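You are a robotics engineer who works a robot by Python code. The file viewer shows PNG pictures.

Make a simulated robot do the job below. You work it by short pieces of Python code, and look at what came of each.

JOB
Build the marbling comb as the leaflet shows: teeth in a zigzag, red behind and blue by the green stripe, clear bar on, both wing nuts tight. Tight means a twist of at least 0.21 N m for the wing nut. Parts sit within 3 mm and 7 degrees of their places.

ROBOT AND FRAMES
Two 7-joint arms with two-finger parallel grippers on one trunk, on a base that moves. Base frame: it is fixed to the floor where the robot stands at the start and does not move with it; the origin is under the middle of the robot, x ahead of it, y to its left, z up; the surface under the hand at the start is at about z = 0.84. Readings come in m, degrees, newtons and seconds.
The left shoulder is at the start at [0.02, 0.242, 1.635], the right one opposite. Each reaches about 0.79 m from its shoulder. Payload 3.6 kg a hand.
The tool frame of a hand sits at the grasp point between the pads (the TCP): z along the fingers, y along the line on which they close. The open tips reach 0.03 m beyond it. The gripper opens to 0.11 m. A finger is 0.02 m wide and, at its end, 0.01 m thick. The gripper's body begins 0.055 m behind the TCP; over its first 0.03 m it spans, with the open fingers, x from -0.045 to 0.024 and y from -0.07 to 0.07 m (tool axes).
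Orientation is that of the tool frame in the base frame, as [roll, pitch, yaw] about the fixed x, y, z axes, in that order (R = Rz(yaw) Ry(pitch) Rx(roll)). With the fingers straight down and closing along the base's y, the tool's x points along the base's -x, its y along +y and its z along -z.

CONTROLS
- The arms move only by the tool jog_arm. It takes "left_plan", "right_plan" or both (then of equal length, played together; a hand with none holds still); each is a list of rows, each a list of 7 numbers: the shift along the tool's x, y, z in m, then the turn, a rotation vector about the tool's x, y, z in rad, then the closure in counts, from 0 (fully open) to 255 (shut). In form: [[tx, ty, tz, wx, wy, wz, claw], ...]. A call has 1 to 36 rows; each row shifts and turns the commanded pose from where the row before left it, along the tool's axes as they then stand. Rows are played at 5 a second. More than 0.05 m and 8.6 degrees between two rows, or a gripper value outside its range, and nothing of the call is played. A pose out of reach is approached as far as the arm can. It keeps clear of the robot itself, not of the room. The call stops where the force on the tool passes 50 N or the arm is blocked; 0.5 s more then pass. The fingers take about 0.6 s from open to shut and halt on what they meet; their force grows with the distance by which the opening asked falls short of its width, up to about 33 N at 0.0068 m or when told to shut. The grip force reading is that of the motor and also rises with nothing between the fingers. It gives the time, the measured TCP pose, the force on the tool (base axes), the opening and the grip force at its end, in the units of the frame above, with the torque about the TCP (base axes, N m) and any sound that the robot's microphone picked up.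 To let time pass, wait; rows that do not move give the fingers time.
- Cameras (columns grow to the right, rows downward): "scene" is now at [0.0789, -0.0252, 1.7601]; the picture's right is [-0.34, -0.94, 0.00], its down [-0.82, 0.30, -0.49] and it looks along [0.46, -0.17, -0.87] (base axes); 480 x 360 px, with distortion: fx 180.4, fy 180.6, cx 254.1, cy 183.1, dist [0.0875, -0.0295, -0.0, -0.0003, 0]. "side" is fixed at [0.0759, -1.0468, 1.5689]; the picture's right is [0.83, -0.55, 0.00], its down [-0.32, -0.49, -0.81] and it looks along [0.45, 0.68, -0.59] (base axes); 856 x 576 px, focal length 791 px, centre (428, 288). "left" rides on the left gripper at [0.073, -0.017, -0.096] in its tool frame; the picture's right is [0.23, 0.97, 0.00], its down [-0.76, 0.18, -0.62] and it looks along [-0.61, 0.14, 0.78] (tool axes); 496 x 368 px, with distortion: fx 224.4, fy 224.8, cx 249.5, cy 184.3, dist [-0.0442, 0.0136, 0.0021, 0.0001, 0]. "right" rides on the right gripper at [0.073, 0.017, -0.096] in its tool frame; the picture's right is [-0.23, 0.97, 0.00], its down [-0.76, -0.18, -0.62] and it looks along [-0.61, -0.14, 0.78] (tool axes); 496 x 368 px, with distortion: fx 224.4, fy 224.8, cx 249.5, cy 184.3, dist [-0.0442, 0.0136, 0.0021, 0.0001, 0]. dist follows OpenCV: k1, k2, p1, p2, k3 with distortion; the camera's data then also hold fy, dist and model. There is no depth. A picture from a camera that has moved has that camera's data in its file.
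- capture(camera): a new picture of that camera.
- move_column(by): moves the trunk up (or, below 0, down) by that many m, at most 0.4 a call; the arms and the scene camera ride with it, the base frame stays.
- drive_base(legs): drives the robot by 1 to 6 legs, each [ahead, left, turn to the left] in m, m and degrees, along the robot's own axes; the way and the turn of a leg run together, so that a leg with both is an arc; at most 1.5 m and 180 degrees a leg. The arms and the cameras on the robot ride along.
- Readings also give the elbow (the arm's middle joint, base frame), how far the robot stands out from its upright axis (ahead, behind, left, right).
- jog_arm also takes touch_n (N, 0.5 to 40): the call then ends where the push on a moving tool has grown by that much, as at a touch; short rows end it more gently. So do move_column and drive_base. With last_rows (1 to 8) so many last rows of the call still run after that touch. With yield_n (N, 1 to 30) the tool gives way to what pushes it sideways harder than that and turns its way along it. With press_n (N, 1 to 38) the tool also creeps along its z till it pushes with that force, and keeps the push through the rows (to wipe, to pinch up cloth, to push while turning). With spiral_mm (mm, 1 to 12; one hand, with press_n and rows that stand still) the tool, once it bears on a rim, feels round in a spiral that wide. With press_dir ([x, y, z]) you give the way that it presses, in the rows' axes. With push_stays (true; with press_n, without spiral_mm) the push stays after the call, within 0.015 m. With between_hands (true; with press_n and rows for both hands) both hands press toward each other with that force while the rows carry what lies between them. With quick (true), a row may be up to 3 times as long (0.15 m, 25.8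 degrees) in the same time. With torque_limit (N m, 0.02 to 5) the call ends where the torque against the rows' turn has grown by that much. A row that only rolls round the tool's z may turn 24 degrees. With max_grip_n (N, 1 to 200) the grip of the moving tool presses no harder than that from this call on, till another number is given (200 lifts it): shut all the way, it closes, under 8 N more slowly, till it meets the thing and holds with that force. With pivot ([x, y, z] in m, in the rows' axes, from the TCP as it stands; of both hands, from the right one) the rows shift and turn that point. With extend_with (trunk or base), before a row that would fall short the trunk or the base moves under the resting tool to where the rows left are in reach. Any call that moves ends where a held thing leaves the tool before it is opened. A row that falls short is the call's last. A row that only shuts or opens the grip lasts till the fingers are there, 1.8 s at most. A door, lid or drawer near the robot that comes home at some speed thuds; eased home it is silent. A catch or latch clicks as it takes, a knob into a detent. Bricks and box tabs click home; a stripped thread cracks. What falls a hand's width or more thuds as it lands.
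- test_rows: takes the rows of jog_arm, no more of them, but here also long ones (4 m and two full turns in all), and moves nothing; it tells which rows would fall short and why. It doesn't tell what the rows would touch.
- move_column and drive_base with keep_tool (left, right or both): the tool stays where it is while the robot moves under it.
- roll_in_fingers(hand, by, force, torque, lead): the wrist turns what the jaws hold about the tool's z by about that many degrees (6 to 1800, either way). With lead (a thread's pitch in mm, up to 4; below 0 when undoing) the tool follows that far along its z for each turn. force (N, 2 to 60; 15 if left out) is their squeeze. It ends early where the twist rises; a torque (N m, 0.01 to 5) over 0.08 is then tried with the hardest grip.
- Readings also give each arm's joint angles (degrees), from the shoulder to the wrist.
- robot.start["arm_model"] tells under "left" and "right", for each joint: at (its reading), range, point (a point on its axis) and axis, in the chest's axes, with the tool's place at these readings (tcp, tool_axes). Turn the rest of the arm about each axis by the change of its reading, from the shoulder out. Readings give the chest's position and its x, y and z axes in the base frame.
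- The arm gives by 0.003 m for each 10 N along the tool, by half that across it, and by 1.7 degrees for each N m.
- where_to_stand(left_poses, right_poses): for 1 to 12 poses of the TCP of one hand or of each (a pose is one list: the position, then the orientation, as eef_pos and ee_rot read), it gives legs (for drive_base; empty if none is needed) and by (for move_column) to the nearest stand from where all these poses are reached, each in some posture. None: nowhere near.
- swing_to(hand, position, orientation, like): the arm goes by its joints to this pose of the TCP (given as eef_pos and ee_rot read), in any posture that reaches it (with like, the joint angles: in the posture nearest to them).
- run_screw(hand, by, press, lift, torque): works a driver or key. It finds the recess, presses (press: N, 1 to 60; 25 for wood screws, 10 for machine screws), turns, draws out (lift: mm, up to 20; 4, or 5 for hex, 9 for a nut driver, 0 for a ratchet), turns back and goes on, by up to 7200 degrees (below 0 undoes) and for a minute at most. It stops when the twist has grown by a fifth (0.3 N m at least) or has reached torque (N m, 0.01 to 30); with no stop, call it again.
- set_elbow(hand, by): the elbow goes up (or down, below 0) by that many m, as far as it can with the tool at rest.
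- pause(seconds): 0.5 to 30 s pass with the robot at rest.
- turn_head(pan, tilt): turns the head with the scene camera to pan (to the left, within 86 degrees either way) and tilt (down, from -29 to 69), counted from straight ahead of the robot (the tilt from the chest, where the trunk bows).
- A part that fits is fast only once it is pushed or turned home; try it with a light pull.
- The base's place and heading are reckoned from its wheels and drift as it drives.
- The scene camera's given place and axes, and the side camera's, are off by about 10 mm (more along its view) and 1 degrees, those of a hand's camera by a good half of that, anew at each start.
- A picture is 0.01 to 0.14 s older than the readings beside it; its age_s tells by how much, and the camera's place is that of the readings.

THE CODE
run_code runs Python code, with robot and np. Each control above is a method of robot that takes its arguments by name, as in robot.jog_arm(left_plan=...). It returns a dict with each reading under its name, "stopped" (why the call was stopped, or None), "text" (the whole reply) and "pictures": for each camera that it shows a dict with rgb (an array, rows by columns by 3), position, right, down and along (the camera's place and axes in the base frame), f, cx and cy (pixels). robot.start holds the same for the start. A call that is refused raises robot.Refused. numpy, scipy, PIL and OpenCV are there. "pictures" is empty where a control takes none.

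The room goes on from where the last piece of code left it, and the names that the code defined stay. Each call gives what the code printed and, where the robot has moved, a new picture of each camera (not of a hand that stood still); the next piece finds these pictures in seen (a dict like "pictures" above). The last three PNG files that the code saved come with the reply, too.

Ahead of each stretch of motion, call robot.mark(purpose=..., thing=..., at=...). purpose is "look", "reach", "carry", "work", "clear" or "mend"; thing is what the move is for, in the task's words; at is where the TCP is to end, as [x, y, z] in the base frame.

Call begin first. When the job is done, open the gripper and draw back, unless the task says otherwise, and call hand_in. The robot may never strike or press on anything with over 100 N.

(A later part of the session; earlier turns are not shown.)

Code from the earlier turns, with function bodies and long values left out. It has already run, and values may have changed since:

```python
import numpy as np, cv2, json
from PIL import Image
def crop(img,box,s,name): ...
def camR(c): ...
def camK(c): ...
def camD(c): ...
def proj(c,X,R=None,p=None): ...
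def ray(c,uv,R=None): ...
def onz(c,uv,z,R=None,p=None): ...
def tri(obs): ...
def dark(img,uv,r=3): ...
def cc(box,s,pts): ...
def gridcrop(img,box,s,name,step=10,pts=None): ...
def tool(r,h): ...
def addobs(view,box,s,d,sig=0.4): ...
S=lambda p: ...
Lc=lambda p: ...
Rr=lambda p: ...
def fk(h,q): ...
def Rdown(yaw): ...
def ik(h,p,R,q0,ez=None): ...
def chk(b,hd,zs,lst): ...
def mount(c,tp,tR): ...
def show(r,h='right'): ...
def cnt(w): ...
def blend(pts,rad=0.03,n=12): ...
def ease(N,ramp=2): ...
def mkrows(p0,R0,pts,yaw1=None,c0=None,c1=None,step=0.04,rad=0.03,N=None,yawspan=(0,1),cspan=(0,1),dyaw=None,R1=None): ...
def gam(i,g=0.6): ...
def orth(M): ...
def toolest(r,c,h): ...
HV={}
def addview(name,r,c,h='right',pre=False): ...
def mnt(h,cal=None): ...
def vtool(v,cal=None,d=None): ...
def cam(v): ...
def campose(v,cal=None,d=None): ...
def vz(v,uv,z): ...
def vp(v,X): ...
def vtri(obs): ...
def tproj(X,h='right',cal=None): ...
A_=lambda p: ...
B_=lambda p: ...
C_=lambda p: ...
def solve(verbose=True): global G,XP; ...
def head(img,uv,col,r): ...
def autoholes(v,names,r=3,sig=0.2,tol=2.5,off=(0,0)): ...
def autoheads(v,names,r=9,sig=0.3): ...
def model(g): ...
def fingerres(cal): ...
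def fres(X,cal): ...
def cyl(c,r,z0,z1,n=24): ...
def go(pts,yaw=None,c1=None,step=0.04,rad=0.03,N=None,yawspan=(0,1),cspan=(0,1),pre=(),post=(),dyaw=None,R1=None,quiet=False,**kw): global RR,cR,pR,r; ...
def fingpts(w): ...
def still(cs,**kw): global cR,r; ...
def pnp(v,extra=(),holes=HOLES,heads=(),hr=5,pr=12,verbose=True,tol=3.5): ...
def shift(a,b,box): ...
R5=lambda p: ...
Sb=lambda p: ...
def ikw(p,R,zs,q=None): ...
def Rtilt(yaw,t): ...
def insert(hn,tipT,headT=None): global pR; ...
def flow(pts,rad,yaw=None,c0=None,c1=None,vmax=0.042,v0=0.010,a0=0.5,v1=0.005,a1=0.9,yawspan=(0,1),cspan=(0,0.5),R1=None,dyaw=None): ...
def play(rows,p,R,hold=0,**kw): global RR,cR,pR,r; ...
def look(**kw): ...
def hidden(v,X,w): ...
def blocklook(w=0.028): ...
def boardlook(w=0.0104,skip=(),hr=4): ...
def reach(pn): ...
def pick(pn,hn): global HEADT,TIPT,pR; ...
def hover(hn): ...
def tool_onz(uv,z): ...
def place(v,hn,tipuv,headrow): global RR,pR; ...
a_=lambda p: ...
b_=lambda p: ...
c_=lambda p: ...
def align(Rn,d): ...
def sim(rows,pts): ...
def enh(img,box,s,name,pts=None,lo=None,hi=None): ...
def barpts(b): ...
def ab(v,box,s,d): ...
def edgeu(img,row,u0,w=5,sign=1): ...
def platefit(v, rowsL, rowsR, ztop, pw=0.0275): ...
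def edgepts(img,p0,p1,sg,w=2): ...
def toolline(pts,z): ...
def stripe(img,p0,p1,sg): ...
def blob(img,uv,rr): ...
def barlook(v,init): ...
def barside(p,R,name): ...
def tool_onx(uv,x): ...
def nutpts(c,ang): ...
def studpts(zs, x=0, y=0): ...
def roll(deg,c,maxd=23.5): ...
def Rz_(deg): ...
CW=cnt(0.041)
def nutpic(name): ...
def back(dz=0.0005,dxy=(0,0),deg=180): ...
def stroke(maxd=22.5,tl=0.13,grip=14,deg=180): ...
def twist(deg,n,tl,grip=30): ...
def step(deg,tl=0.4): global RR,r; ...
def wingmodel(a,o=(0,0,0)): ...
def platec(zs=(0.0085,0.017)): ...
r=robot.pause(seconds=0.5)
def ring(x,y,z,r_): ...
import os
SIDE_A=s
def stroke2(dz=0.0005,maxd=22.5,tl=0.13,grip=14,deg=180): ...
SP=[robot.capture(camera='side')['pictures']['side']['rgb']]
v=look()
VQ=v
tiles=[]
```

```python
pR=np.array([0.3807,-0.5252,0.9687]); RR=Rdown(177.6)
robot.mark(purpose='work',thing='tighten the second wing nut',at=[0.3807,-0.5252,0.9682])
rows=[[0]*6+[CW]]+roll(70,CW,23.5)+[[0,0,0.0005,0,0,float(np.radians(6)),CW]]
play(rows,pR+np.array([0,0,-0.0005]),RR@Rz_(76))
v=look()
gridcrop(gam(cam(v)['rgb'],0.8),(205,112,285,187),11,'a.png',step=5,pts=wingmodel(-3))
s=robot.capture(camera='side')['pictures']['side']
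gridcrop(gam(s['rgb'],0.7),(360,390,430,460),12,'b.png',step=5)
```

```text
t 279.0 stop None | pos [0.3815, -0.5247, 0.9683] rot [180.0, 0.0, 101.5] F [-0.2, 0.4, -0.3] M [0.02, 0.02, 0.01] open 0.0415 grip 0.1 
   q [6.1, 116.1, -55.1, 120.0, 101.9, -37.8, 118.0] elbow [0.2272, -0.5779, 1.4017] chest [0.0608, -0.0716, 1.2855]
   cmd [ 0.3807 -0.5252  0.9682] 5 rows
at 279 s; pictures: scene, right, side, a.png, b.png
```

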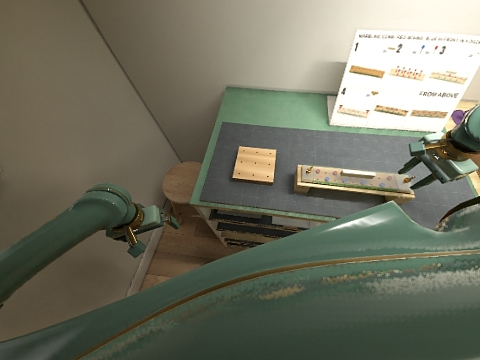

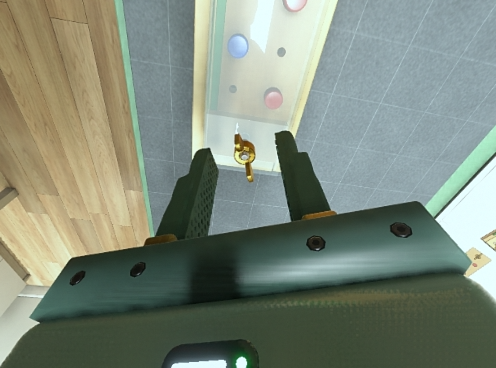

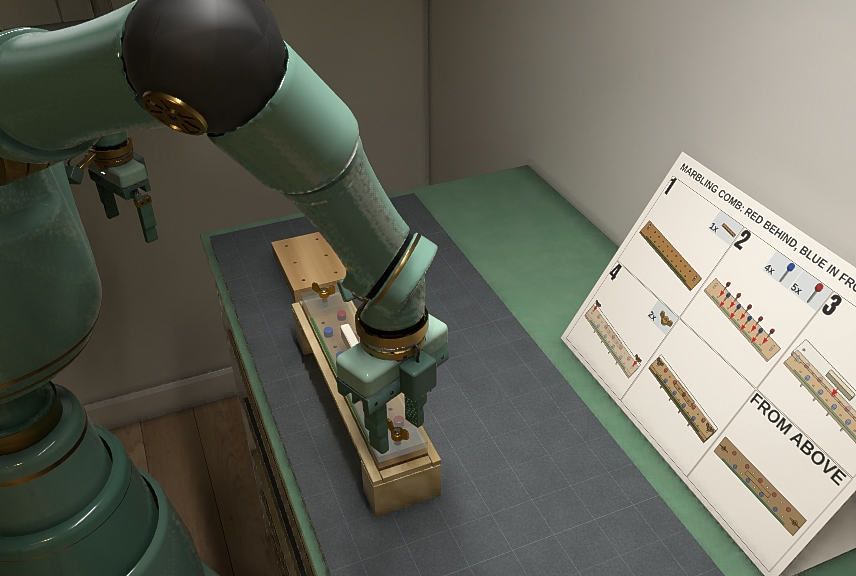

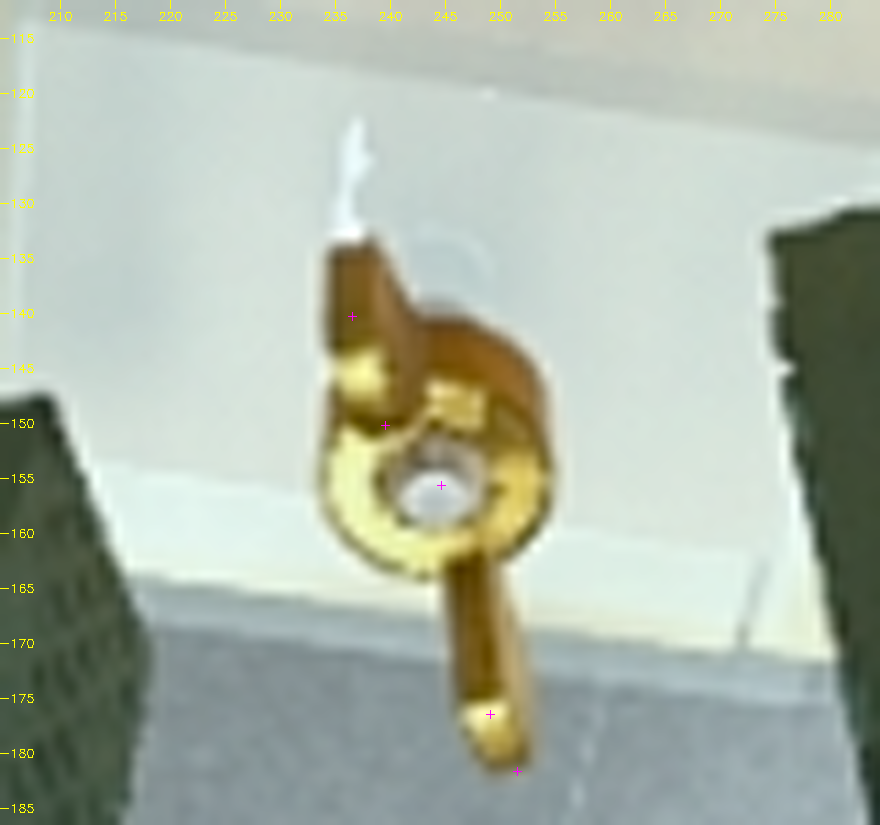

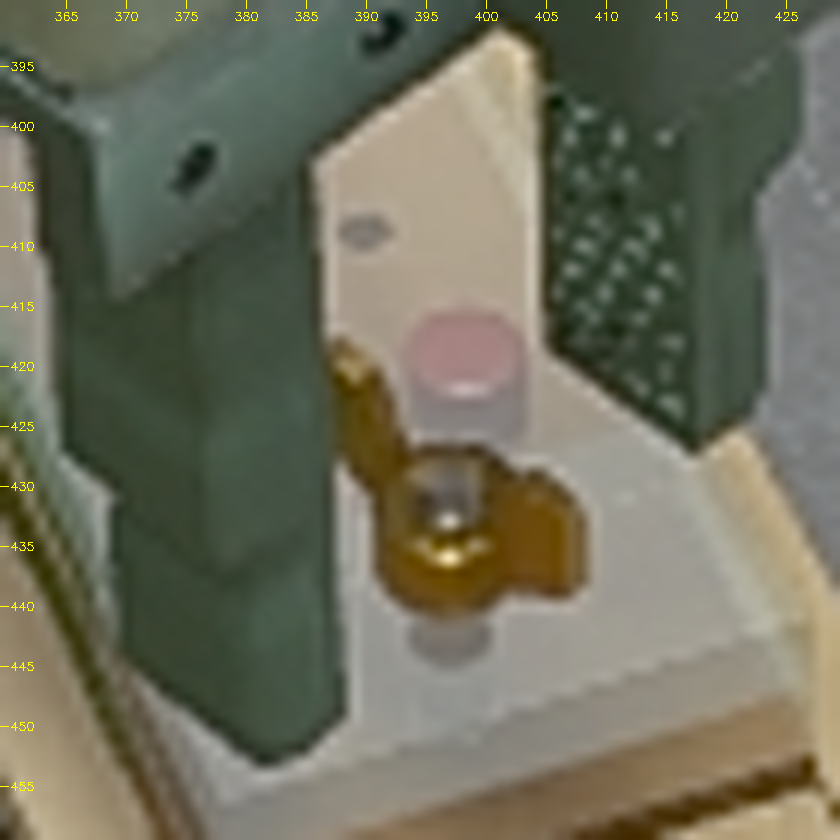

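```python
tiles=[]
for k in ['right56','right57','right58','right60','right62','right63',VQ,v]:
    gridcrop(gam(cam(k)['rgb'],0.8),(225,125,265,170),8,'tmp.png',step=5)
    im=np.array(Image.open('tmp.png')); cv2.putText(im,k+' %.4f'%HV[k]['p'][2],(60,350),0,0.6,(255,0,0),2); tiles.append(im)
Image.fromarray(np.vstack([np.hstack(tiles[:4]),np.hstack(tiles[4:])])).save('a.png'); os.remove('tmp.png')
gridcrop(gam(s['rgb'],0.7),(300,270,350,310),16,'b.png',step=5)
```

```text
at 279 s; pictures: a.png, b.png
```

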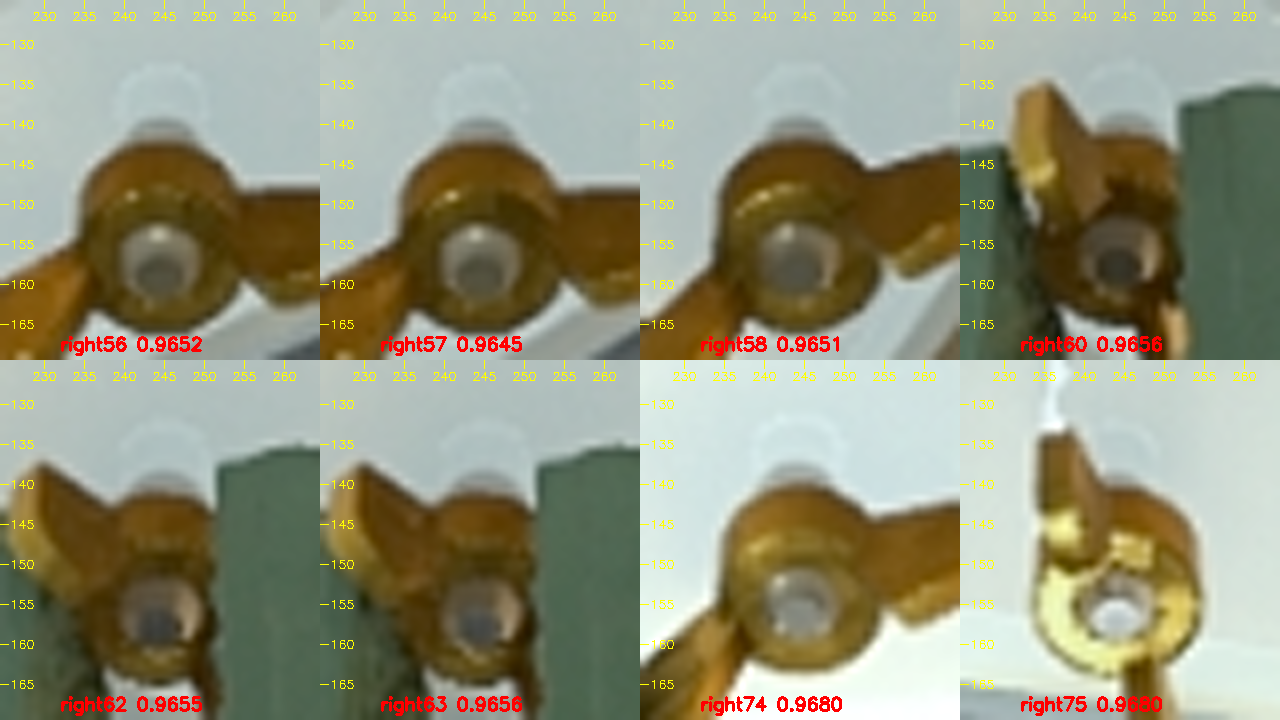

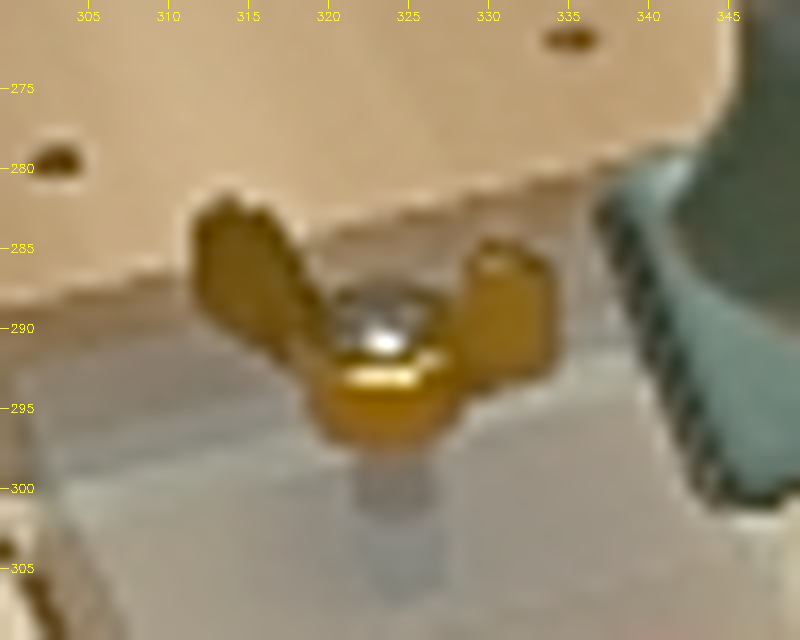

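```python
still([255],max_grip_n=200)
y0=r['right_ee_rot'][2]
r=robot.jog_arm(right_plan=roll(26,255,2.0),torque_limit=0.32); show(r)
print([l for l in r['text'].split('\n') if 'heard' in l])
RR=Rdown(r['right_ee_rot'][2])
r=robot.pause(seconds=0.5); show(r)
v=look()
gridcrop(gam(cam(v)['rgb'],0.8),(205,112,285,187),11,'a.png',step=5,pts=wingmodel(-18))
s=robot.capture(camera='side')['pictures']['side']
gridcrop(gam(s['rgb'],0.7),(360,390,430,460),12,'b.png',step=5)
```

```text
t 279.5 stop None | pos [0.3811, -0.5249, 0.9678] rot [179.5, 0.2, 101.4] F [-1.0, -0.2, 0.1] M [0.0, -0.01, 0.0] open 0.0128 grip 33.5 
   q [6.1, 116.2, -55.5, 120.3, 100.8, -37.1, 118.5] elbow [0.2272, -0.5779, 1.4017] chest [0.0607, -0.0716, 1.2855]
t 282.5 stop None | pos [0.3811, -0.525, 0.968] rot [179.9, 0.0, 76.2] F [-0.2, 0.2, 0.8] M [-0.03, 0.01, 0.07] open 0.012 grip 32.6 
   q [3.9, 116.7, -54.1, 120.0, 102.0, -36.3, 143.0] elbow [0.235, -0.575, 1.4041] chest [0.0606, -0.0715, 1.2859]
[]
t 283.0 stop None | pos [0.3811, -0.525, 0.968] rot [179.9, 0.0, 76.1] F [-0.4, 0.1, 0.6] M [0.0, 0.02, 0.06] open 0.012 grip 33.2 
   q [3.9, 116.7, -54.1, 120.0, 102.0, -36.3, 143.1] elbow [0.235, -0.575, 1.4041] chest [0.0606, -0.0715, 1.2858]
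at 283 s; pictures: scene, right, side, a.png, b.png
```

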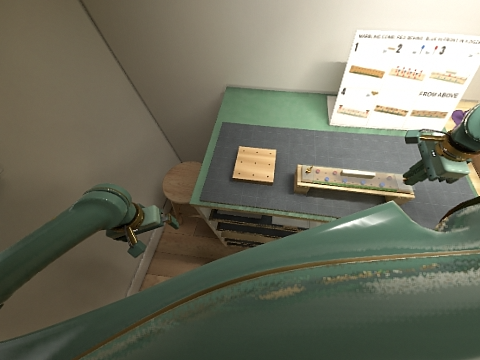

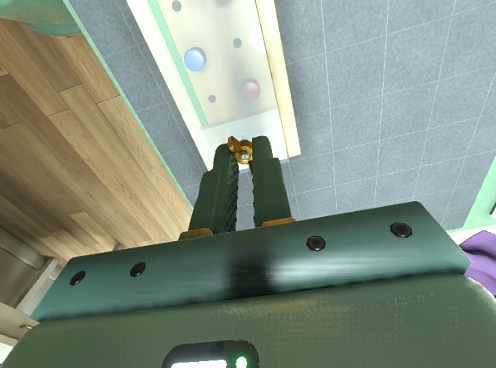

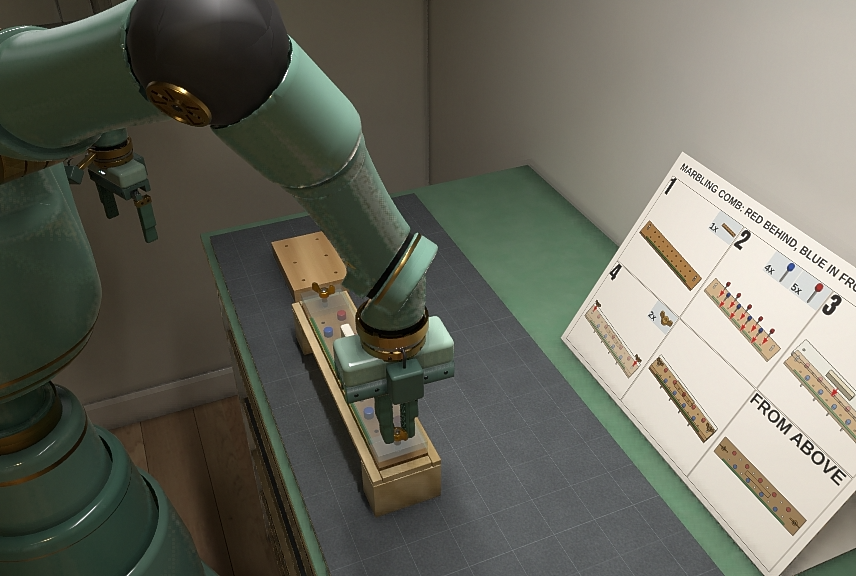

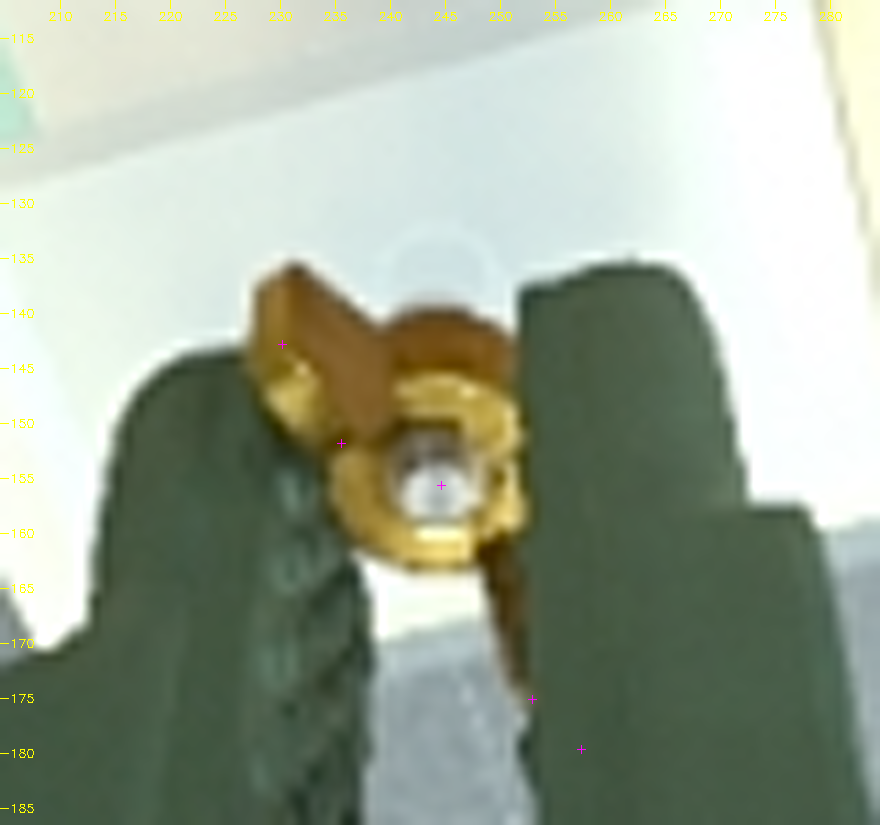

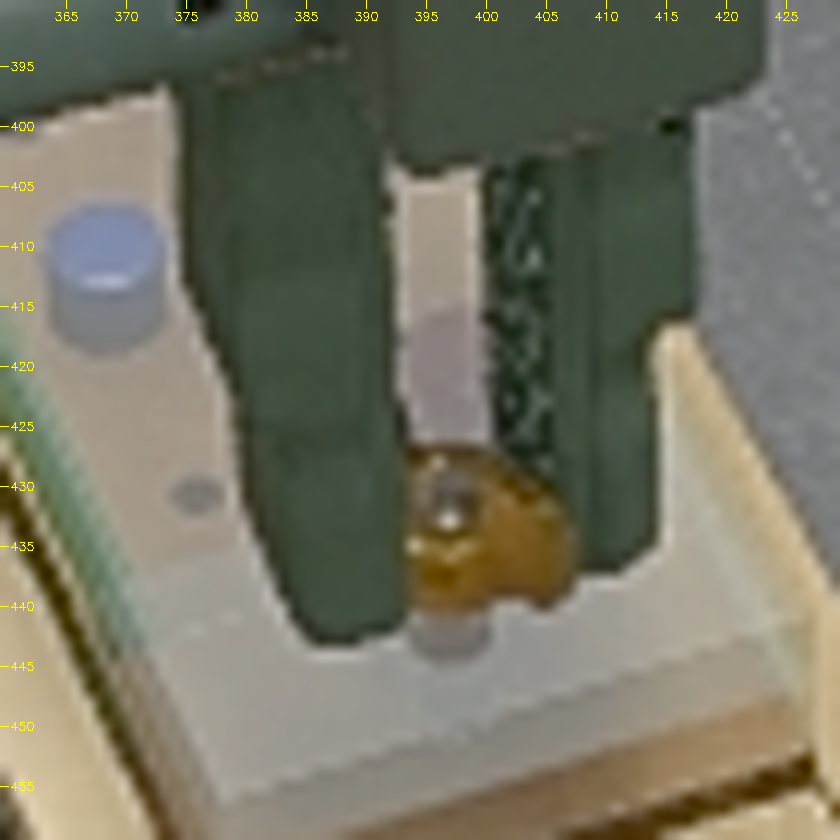

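```python
r=robot.jog_arm(right_plan=roll(21,255,1.5),torque_limit=0.27); show(r)
print([l for l in r['text'].split('\n') if 'heard' in l])
RR=Rdown(r['right_ee_rot'][2])
r=robot.pause(seconds=0.5); show(r)
v=look()
gridcrop(gam(cam(v)['rgb'],0.8),(205,112,285,187),11,'a.png',step=5,pts=wingmodel(-22))
s=robot.capture(camera='side')['pictures']['side']
gridcrop(gam(s['rgb'],0.7),(360,390,430,460),12,'b.png',step=5)
```

```text
t 288.0 stop None | pos [0.381, -0.5247, 0.9679] rot [179.8, -0.4, 55.5] F [-1.1, 0.1, 1.0] M [0.04, 0.02, 0.24] open 0.012 grip 33.2 
   q [1.0, 117.8, -52.8, 120.0, 102.7, -33.6, 162.3] elbow [0.2435, -0.5726, 1.4114] chest [0.0605, -0.0716, 1.2859]
[]
t 288.5 stop None | pos [0.381, -0.5247, 0.9679] rot [179.9, -0.4, 55.2] F [-0.8, 0.4, 1.2] M [-0.01, 0.02, 0.17] open 0.012 grip 32.6 
   q [1.0, 117.8, -52.8, 120.0, 102.8, -33.6, 162.5] elbow [0.2448, -0.5689, 1.4085] chest [0.0606, -0.0716, 1.2858]
at 289 s; pictures: scene, right, side, a.png, b.png
```

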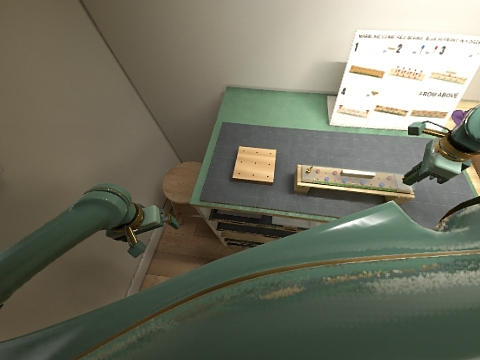

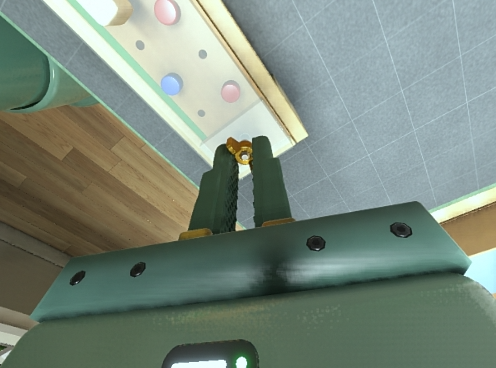

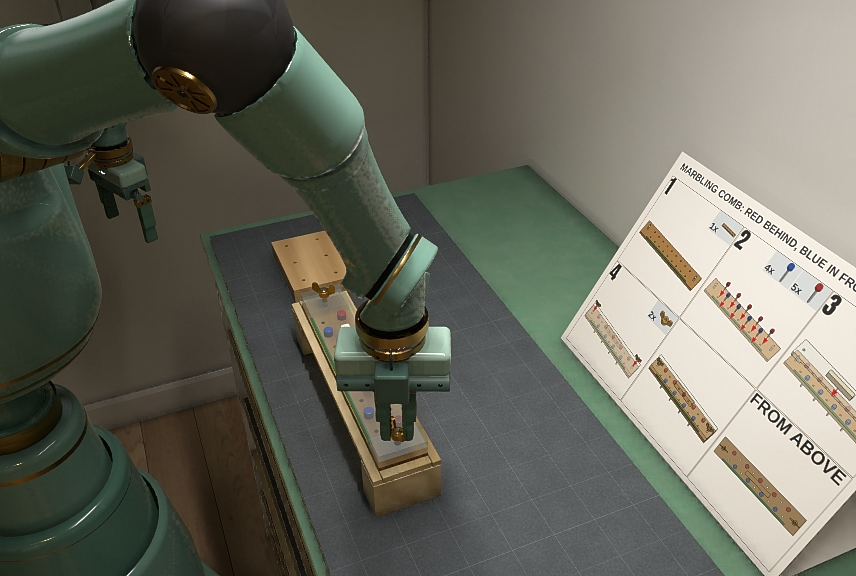

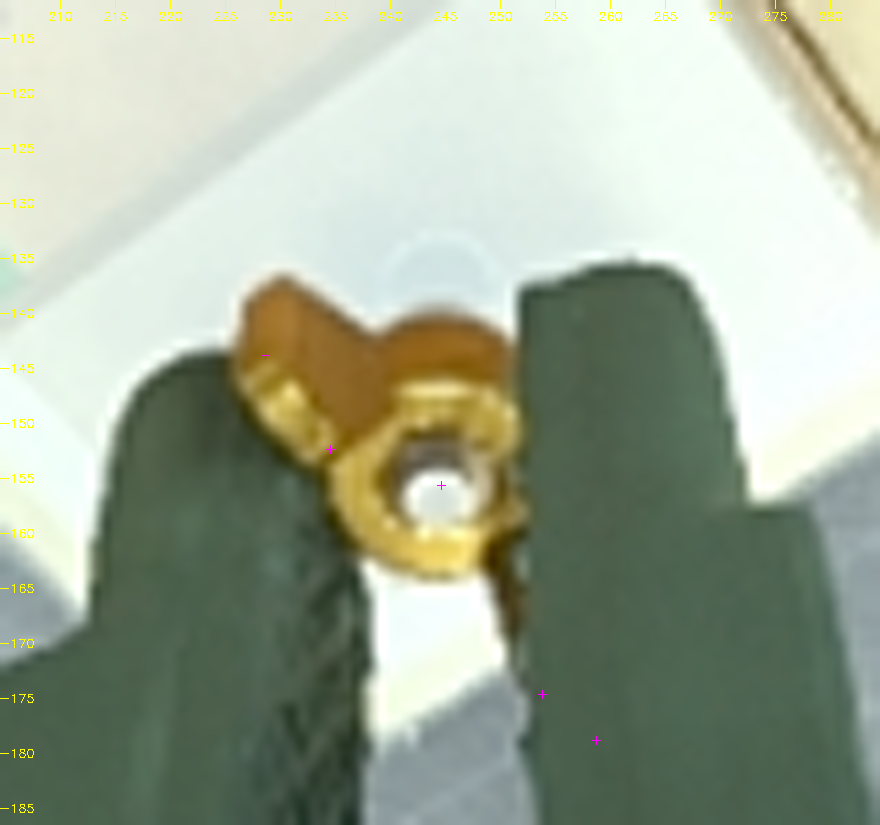

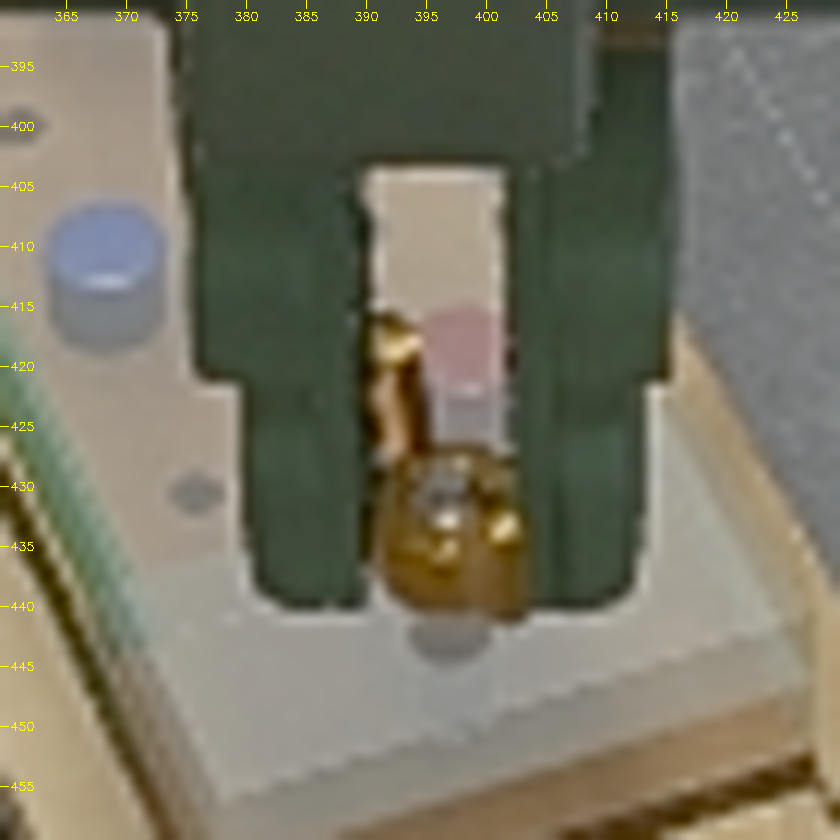

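```python
print([l for l in r['text'].split('\n') if 'allow' in l])
t=robot.test_rows(right_plan=roll(20,255,2.0)); print(t['text'])
if 'every row is in reach' in t['text']:
    r=robot.jog_arm(right_plan=roll(12,255,1.0),torque_limit=0.27); show(r)
    print([l for l in r['text'].split('\n') if 'heard' in l])
    RR=Rdown(r['right_ee_rot'][2])
    r=robot.pause(seconds=0.5); show(r)
    v=look()
    gridcrop(gam(cam(v)['rgb'],0.8),(205,112,285,187),11,'a.png',step=5,pts=wingmodel(-22))
    s=robot.capture(camera='side')['pictures']['side']
    gridcrop(gam(s['rgb'],0.7),(360,390,430,460),12,'b.png',step=5)
```

```text
[]
every row is in reach
t 293.0 stop None | pos [0.38, -0.5247, 0.9682] rot [-180.0, -0.3, 43.8] F [-1.6, -0.1, 0.5] M [-0.06, 0.01, 0.43] open 0.0121 grip 33.3 
   q [-6.3, 120.7, -49.4, 120.0, 104.9, -28.3, 171.5] elbow [0.2572, -0.5551, 1.4205] chest [0.0608, -0.0716, 1.2856]
[]
t 293.5 stop None | pos [0.3801, -0.5247, 0.9682] rot [-179.9, -0.2, 43.4] F [-0.2, -0.1, -0.8] M [-0.02, 0.05, 0.24] open 0.0121 grip 32.8 
   q [-6.3, 120.7, -49.3, 120.0, 104.9, -28.3, 171.7] elbow [0.257, -0.5577, 1.417] chest [0.0608, -0.0717, 1.2856]
at 294 s; pictures: scene, right, side, a.png, b.png
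```

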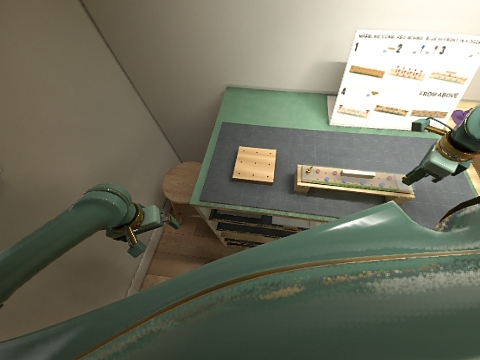

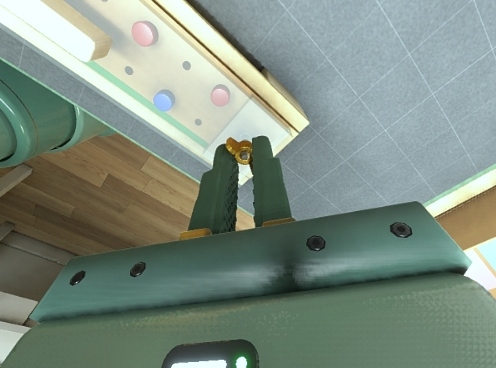

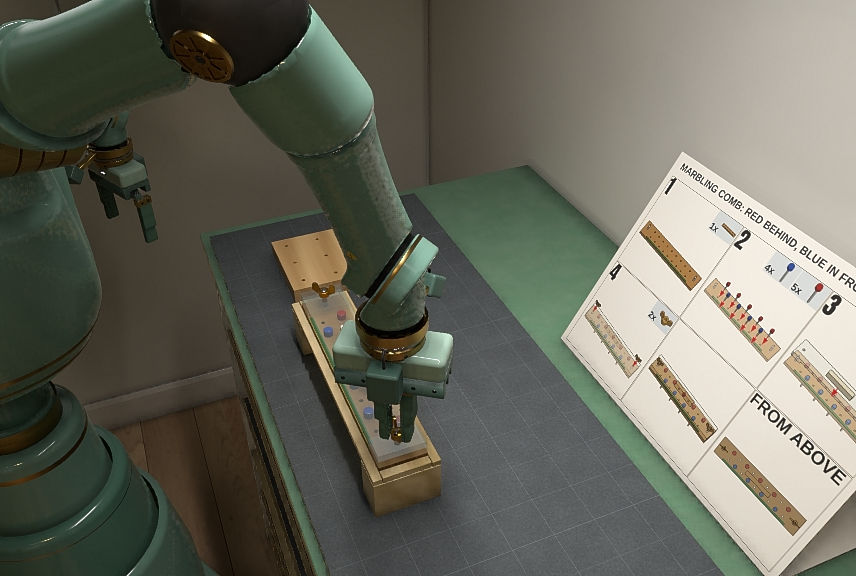

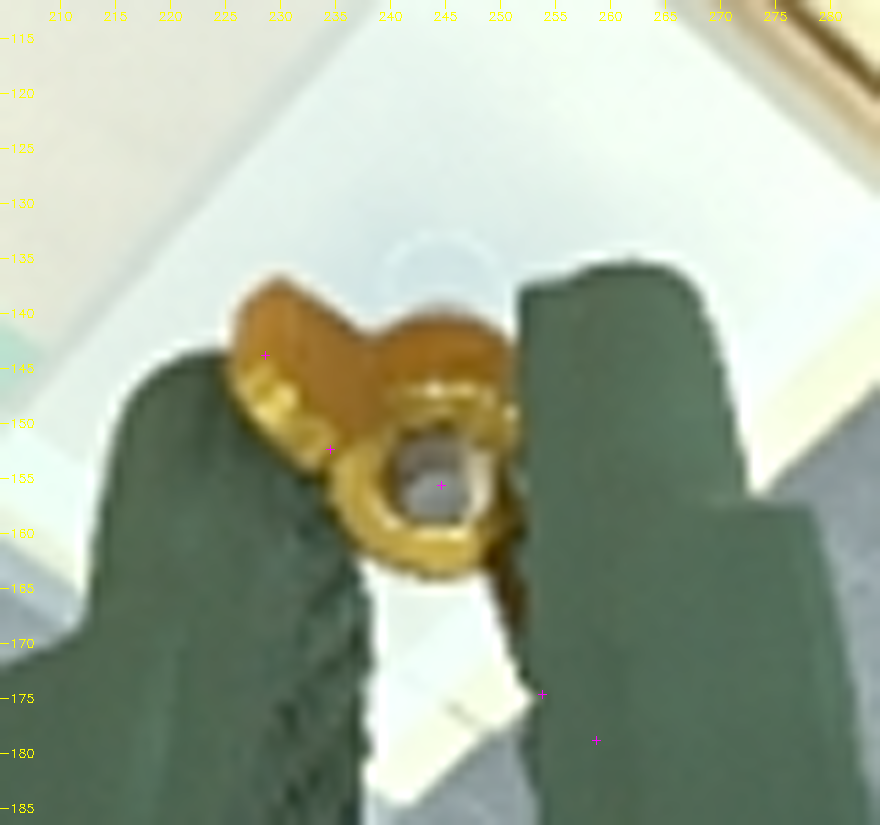

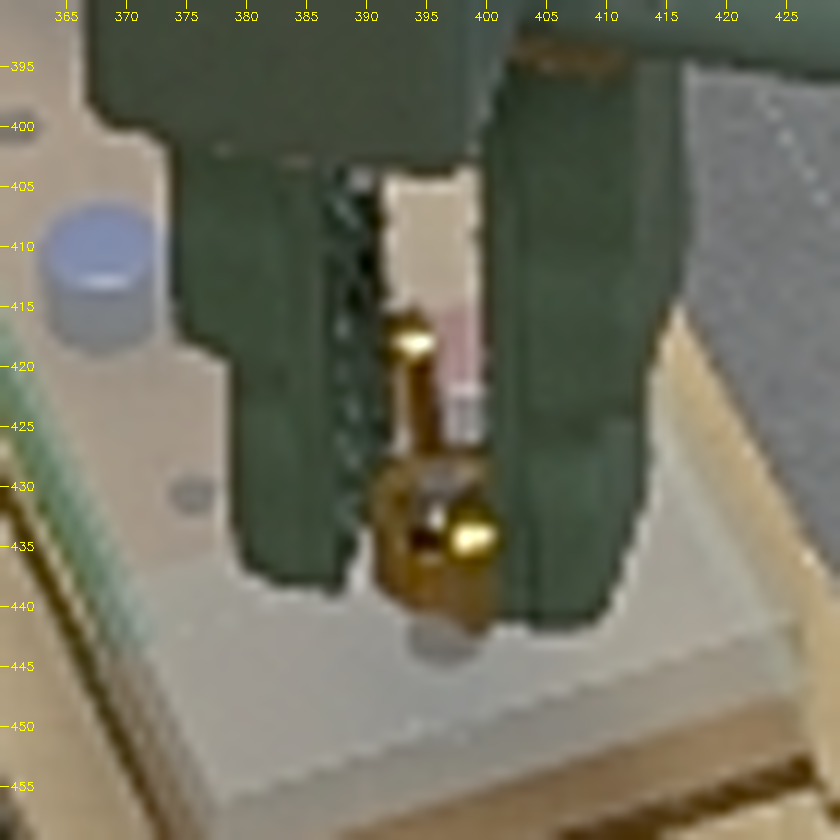

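```python
r=robot.pause(seconds=0.8); show(r)
print(r['text'])
print([robot.capture(camera='right').get('right_moment') for _ in range(6)])
```

```text
t 294.3 stop None | pos [0.3802, -0.5248, 0.9682] rot [-179.9, -0.2, 43.3] F [-0.4, 0.3, -0.2] M [-0.03, 0.02, 0.14] open 0.0121 grip 33.3 
   q [-6.3, 120.7, -49.3, 120.0, 105.0, -28.3, 171.8] elbow [0.257, -0.5577, 1.417] chest [0.0609, -0.0717, 1.2856]
clock: 294.3
left_eef_pos: [0.3058, 0.2226, 0.8687]
left_ee_rot: [180.0, 0.0, -165.0]
left_ft_force: [0.1, -0.2, -0.1]
left_mean force: [0.01, -0.09, 0.31]
left_moment: [0.03, 0.0, -0.01]
left_opening: 0.1101
left_grasp_force: 0.1
left_joint angles: [35.6, 48.2, -64.0, 115.5, 81.2, -104.2, 92.4]
left_elbow: [0.0851, 0.4108, 1.0993]
right_eef_pos: [0.3802, -0.5248, 0.9682]
right_ee_rot: [-179.9, -0.2, 43.3]
right_ft_force: [-0.4, 0.3, -0.2]
right_mean force: [-0.95, -0.13, 0.0]
right_moment: [-0.03, 0.02, 0.14]
right_opening: 0.0121
right_grasp_force: 33.3
right_joint angles: [-6.3, 120.7, -49.3, 120.0, 105.0, -28.3, 171.8]
right_elbow: [0.257, -0.5577, 1.417]
trunk travel left (down, up): [-0.399, 0.364]
robot x, y, heading: [0.0329, -0.0763, 14.9]
stands out: [0.394, 0.295, 0.529, 0.596]
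chest position: [0.0609, -0.0717, 1.2856]
chest axes: [[0.9632, 0.2585, -0.0736], [-0.2592, 0.9658, 0.0002], [0.0711, 0.0189, 0.9973]]
head pan, tilt: [-20.0, 60.9]
[None, None, None, None, None, None]
at 294 s; pictures: scene, side
```

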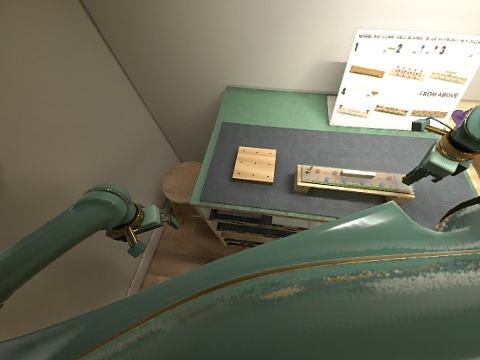

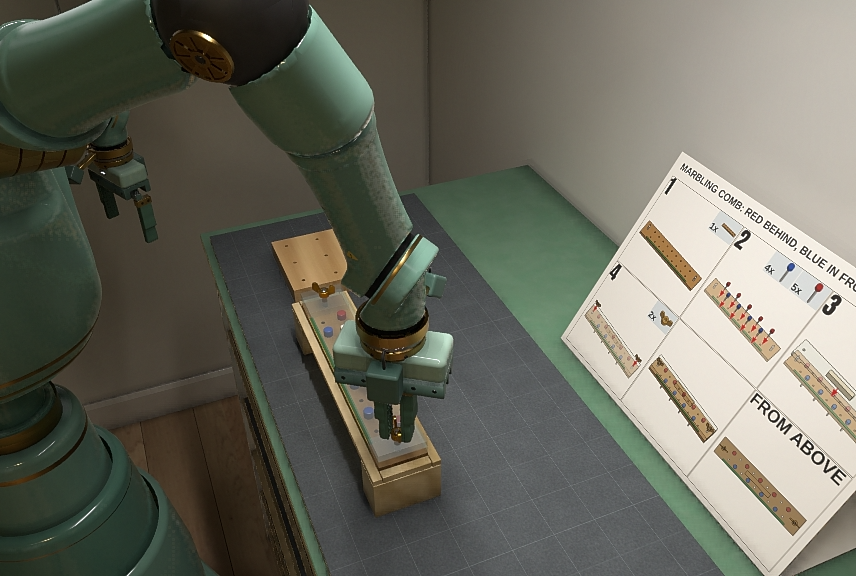

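```python
s2=robot.capture(camera='side')['pictures']['side']['rgb']
for nm,box in (('stand right foot',(355,480,450,520)),('stand left',(285,315,312,360)),('nut1',(308,279,336,300)),('comb left teeth',(320,308,350,338))):
    out=[]
    for ref in (robot.start['pictures']['side']['rgb'],SIDE_A['rgb'],SP[-1],s['rgb']):
        try: out.append(shift(ref,s2,box))
        except Exception as e: out.append(None)
    print(nm,out)
tiles=[]
for b in [SP[-1],s2]:
    gridcrop(gam(b,0.8),(280,270,360,360),7,'tmp.png',step=10); tiles.append(np.array(Image.open('tmp.png')))
os.remove('tmp.png'); Image.fromarray(np.hstack(tiles)).save('a.png')
```

```text
stand right foot [(array([-0.0959,  0.2426], dtype=float32), 0.853), (array([0.0134, 0.2127], dtype=float32), 0.953), (array([0.0863, 0.0692], dtype=float32), 0.972), (array([ 0.008 , -0.0235], dtype=float32), 0.999)]
stand left [(array([-0.0668, -0.1407], dtype=float32), 0.989), (array([-0.0038, -0.004 ], dtype=float32), 0.999), (array([0.1473, 0.9449], dtype=float32), 0.664), (array([0.0132, 0.0194], dtype=float32), 1.0)]
nut1 [(array([ 0.8609, -0.3139], dtype=float32), 0.589), (array([ 0.223 , -0.1556], dtype=float32), 0.975), (array([-0.0094, -0.0867], dtype=float32), 0.991), (array([0.0046, 0.0162], dtype=float32), 1.0)]
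comb left teeth [None, (array([-0.4437, -0.6001], dtype=float32), 0.707), None, (array([ 0.0732, -0.0228], dtype=float32), 0.993)]
at 294 s; pictures: a.png
```

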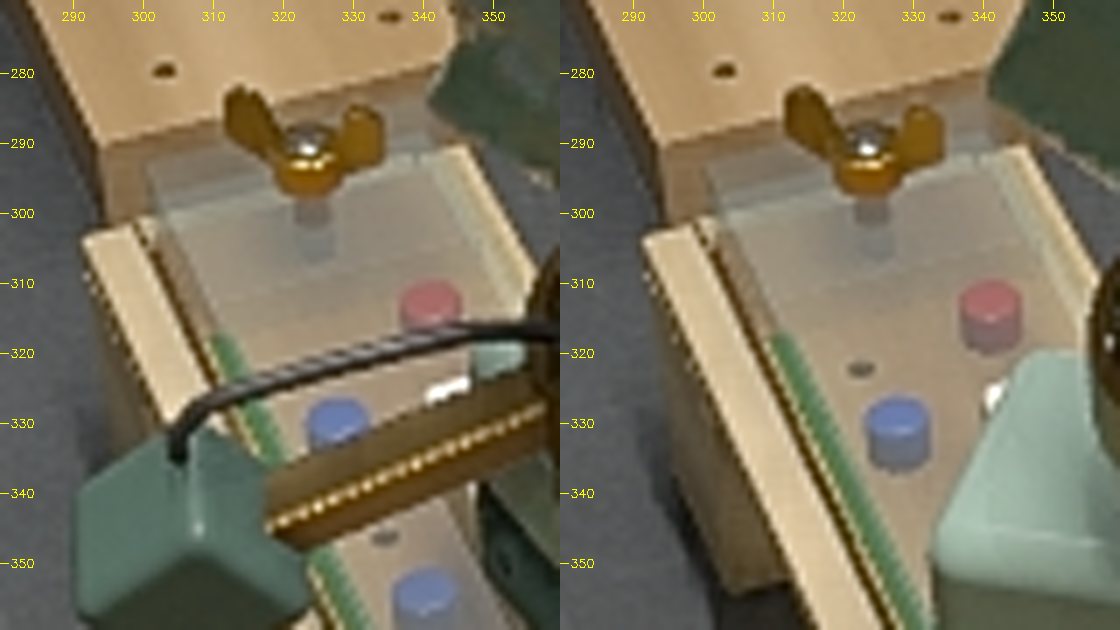

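```python
for i in range(4):
    r=robot.pause(seconds=0.5); print(r['clock'],r['right_ee_rot'],r['right_moment'],r['right_joint angles'][6],r['right_opening'])
```

```text
294.8 [-179.8, -0.2, 43.3] [-0.05, 0.0, 0.2] 171.9 0.0121
295.3 [-179.8, -0.2, 43.3] [0.06, 0.02, 0.12] 171.9 0.0121
295.9 [-179.8, -0.2, 43.3] [-0.02, 0.01, 0.1] 171.9 0.0121
296.4 [-179.8, -0.2, 43.3] [-0.03, 0.02, 0.15] 171.9 0.0121
at 296 s; pictures: scene, side
```

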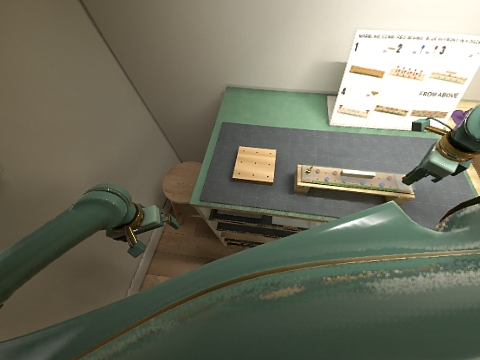

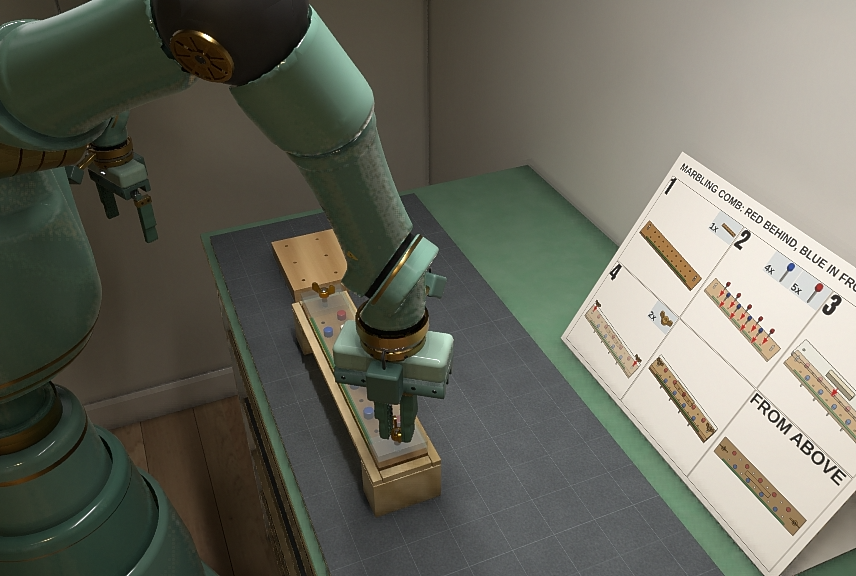

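```python
t=robot.test_rows(right_plan=roll(8,255,1.0)); print(t['text'])
r=robot.jog_arm(right_plan=roll(4,255,1.0),torque_limit=0.38); show(r)
print([l for l in r['text'].split('\n') if 'heard' in l])
RR=Rdown(r['right_ee_rot'][2])
for i in range(3):
    r=robot.pause(seconds=0.5); print(r['clock'],r['right_ee_rot'],r['right_moment'],r['right_ft_force'],r['right_joint angles'][6],r['right_opening'])
v=look()
gridcrop(gam(cam(v)['rgb'],0.8),(205,112,285,187),11,'a.png',step=5,pts=wingmodel(-22))
```

```text
every row is in reach
t 297.8 stop None | pos [0.3803, -0.5247, 0.9682] rot [179.9, -0.2, 39.6] F [-1.2, -0.3, -0.1] M [-0.06, 0.03, 0.46] open 0.0126 grip 33.0 
   q [-13.1, 123.9, -46.8, 120.0, 108.2, -22.3, 171.6] elbow [0.2761, -0.5437, 1.4256] chest [0.0608, -0.0715, 1.2856]
[]
298.3 [-180.0, -0.2, 39.3] [0.02, 0.07, 0.35] [-2.1, 0.1, -0.6] 172.0 0.0126
298.8 [179.9, -0.2, 39.1] [-0.04, 0.08, 0.28] [-1.6, -0.7, 0.8] 172.1 0.0126
299.3 [-180.0, -0.2, 39.0] [-0.02, 0.03, 0.19] [-1.8, -0.1, 1.0] 172.2 0.0126
at 299 s; pictures: scene, right, side, a.png
```

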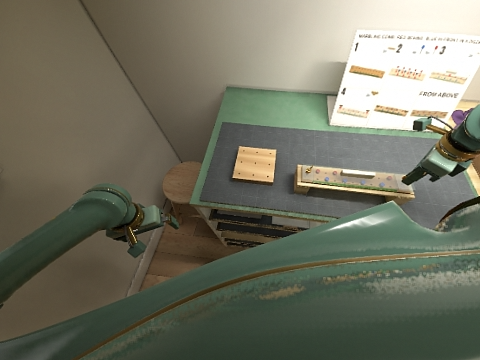

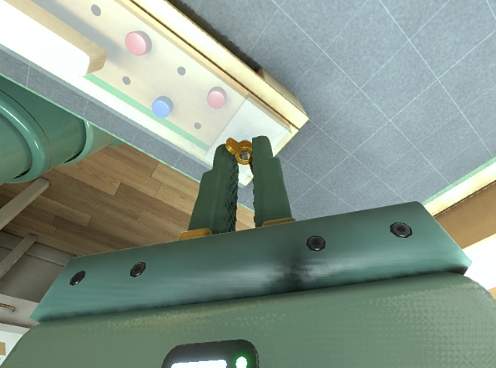

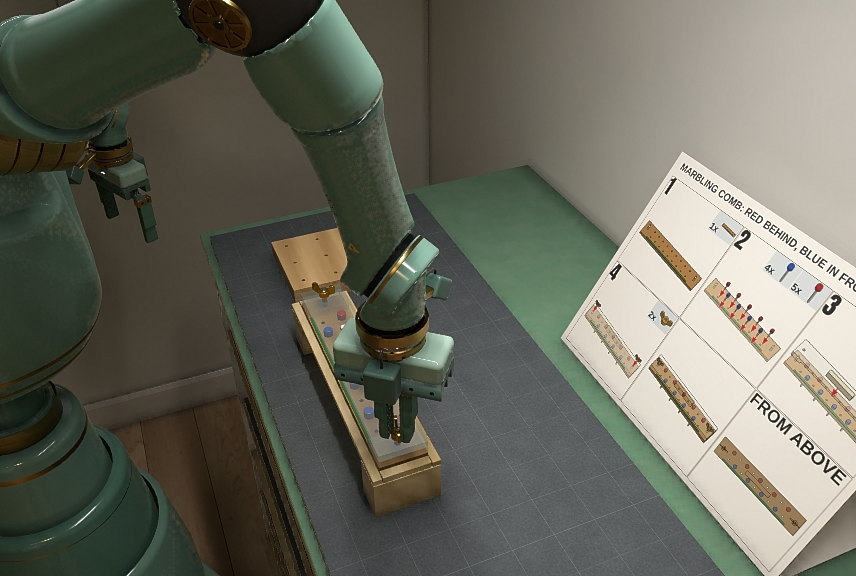

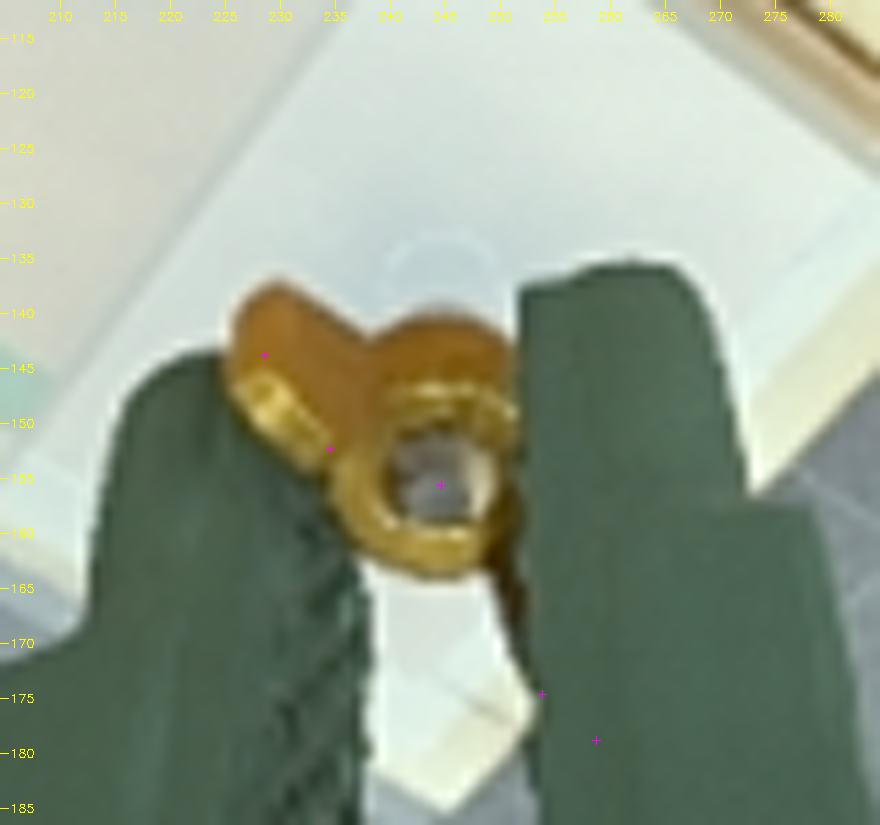

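```python
pR=np.array([0.3805,-0.5250,0.9682]); RR=Rdown(39.0)
end=np.array([0.37,-0.67,1.10])
robot.mark(purpose='clear',thing='second wing nut and the finished comb',at=[float(x) for x in end])
rows,p,R=flow([pR+[0,0,0.075],end],0.04,yaw=95,c0=CW,c1=0,v0=0.008,a0=0.6,v1=0.012,yawspan=(0.2,1),cspan=(0.25,0.9))
rows=[[0]*6+[CW]]+rows
t=robot.test_rows(right_plan=rows); print(t['text'],len(rows))
if 'every row is in reach' in t['text']:
    play(rows,p,R)
    s3=robot.capture(camera='side')['pictures']['side']['rgb']
    gridcrop(gam(s3,0.75),(270,260,470,530),4,'a.png',step=20)
    sc=robot.capture(camera='scene')['pictures']['scene']['rgb']
    gridcrop(gam(sc,0.85),(280,145,430,215),8,'b.png',step=10)
    gridcrop(gam(s3,0.9),(550,140,856,576),3,'c.png',step=50)
```

```text
every row is in reach 11
t 302.2 stop None | pos [0.3683, -0.6695, 1.1003] rot [179.6, -0.2, 94.9] F [0.3, 0.6, 0.0] M [0.01, 0.02, 0.03] open 0.1099 grip 0.0 
   q [35.1, 127.6, -70.4, 99.1, 140.2, -66.5, 86.4] elbow [0.1357, -0.5761, 1.4336] chest [0.061, -0.0716, 1.2859]
   cmd [ 0.37 -0.67  1.1 ] 11 rows
at 302 s; pictures: scene, right, side, a.png, b.png, c.png
```

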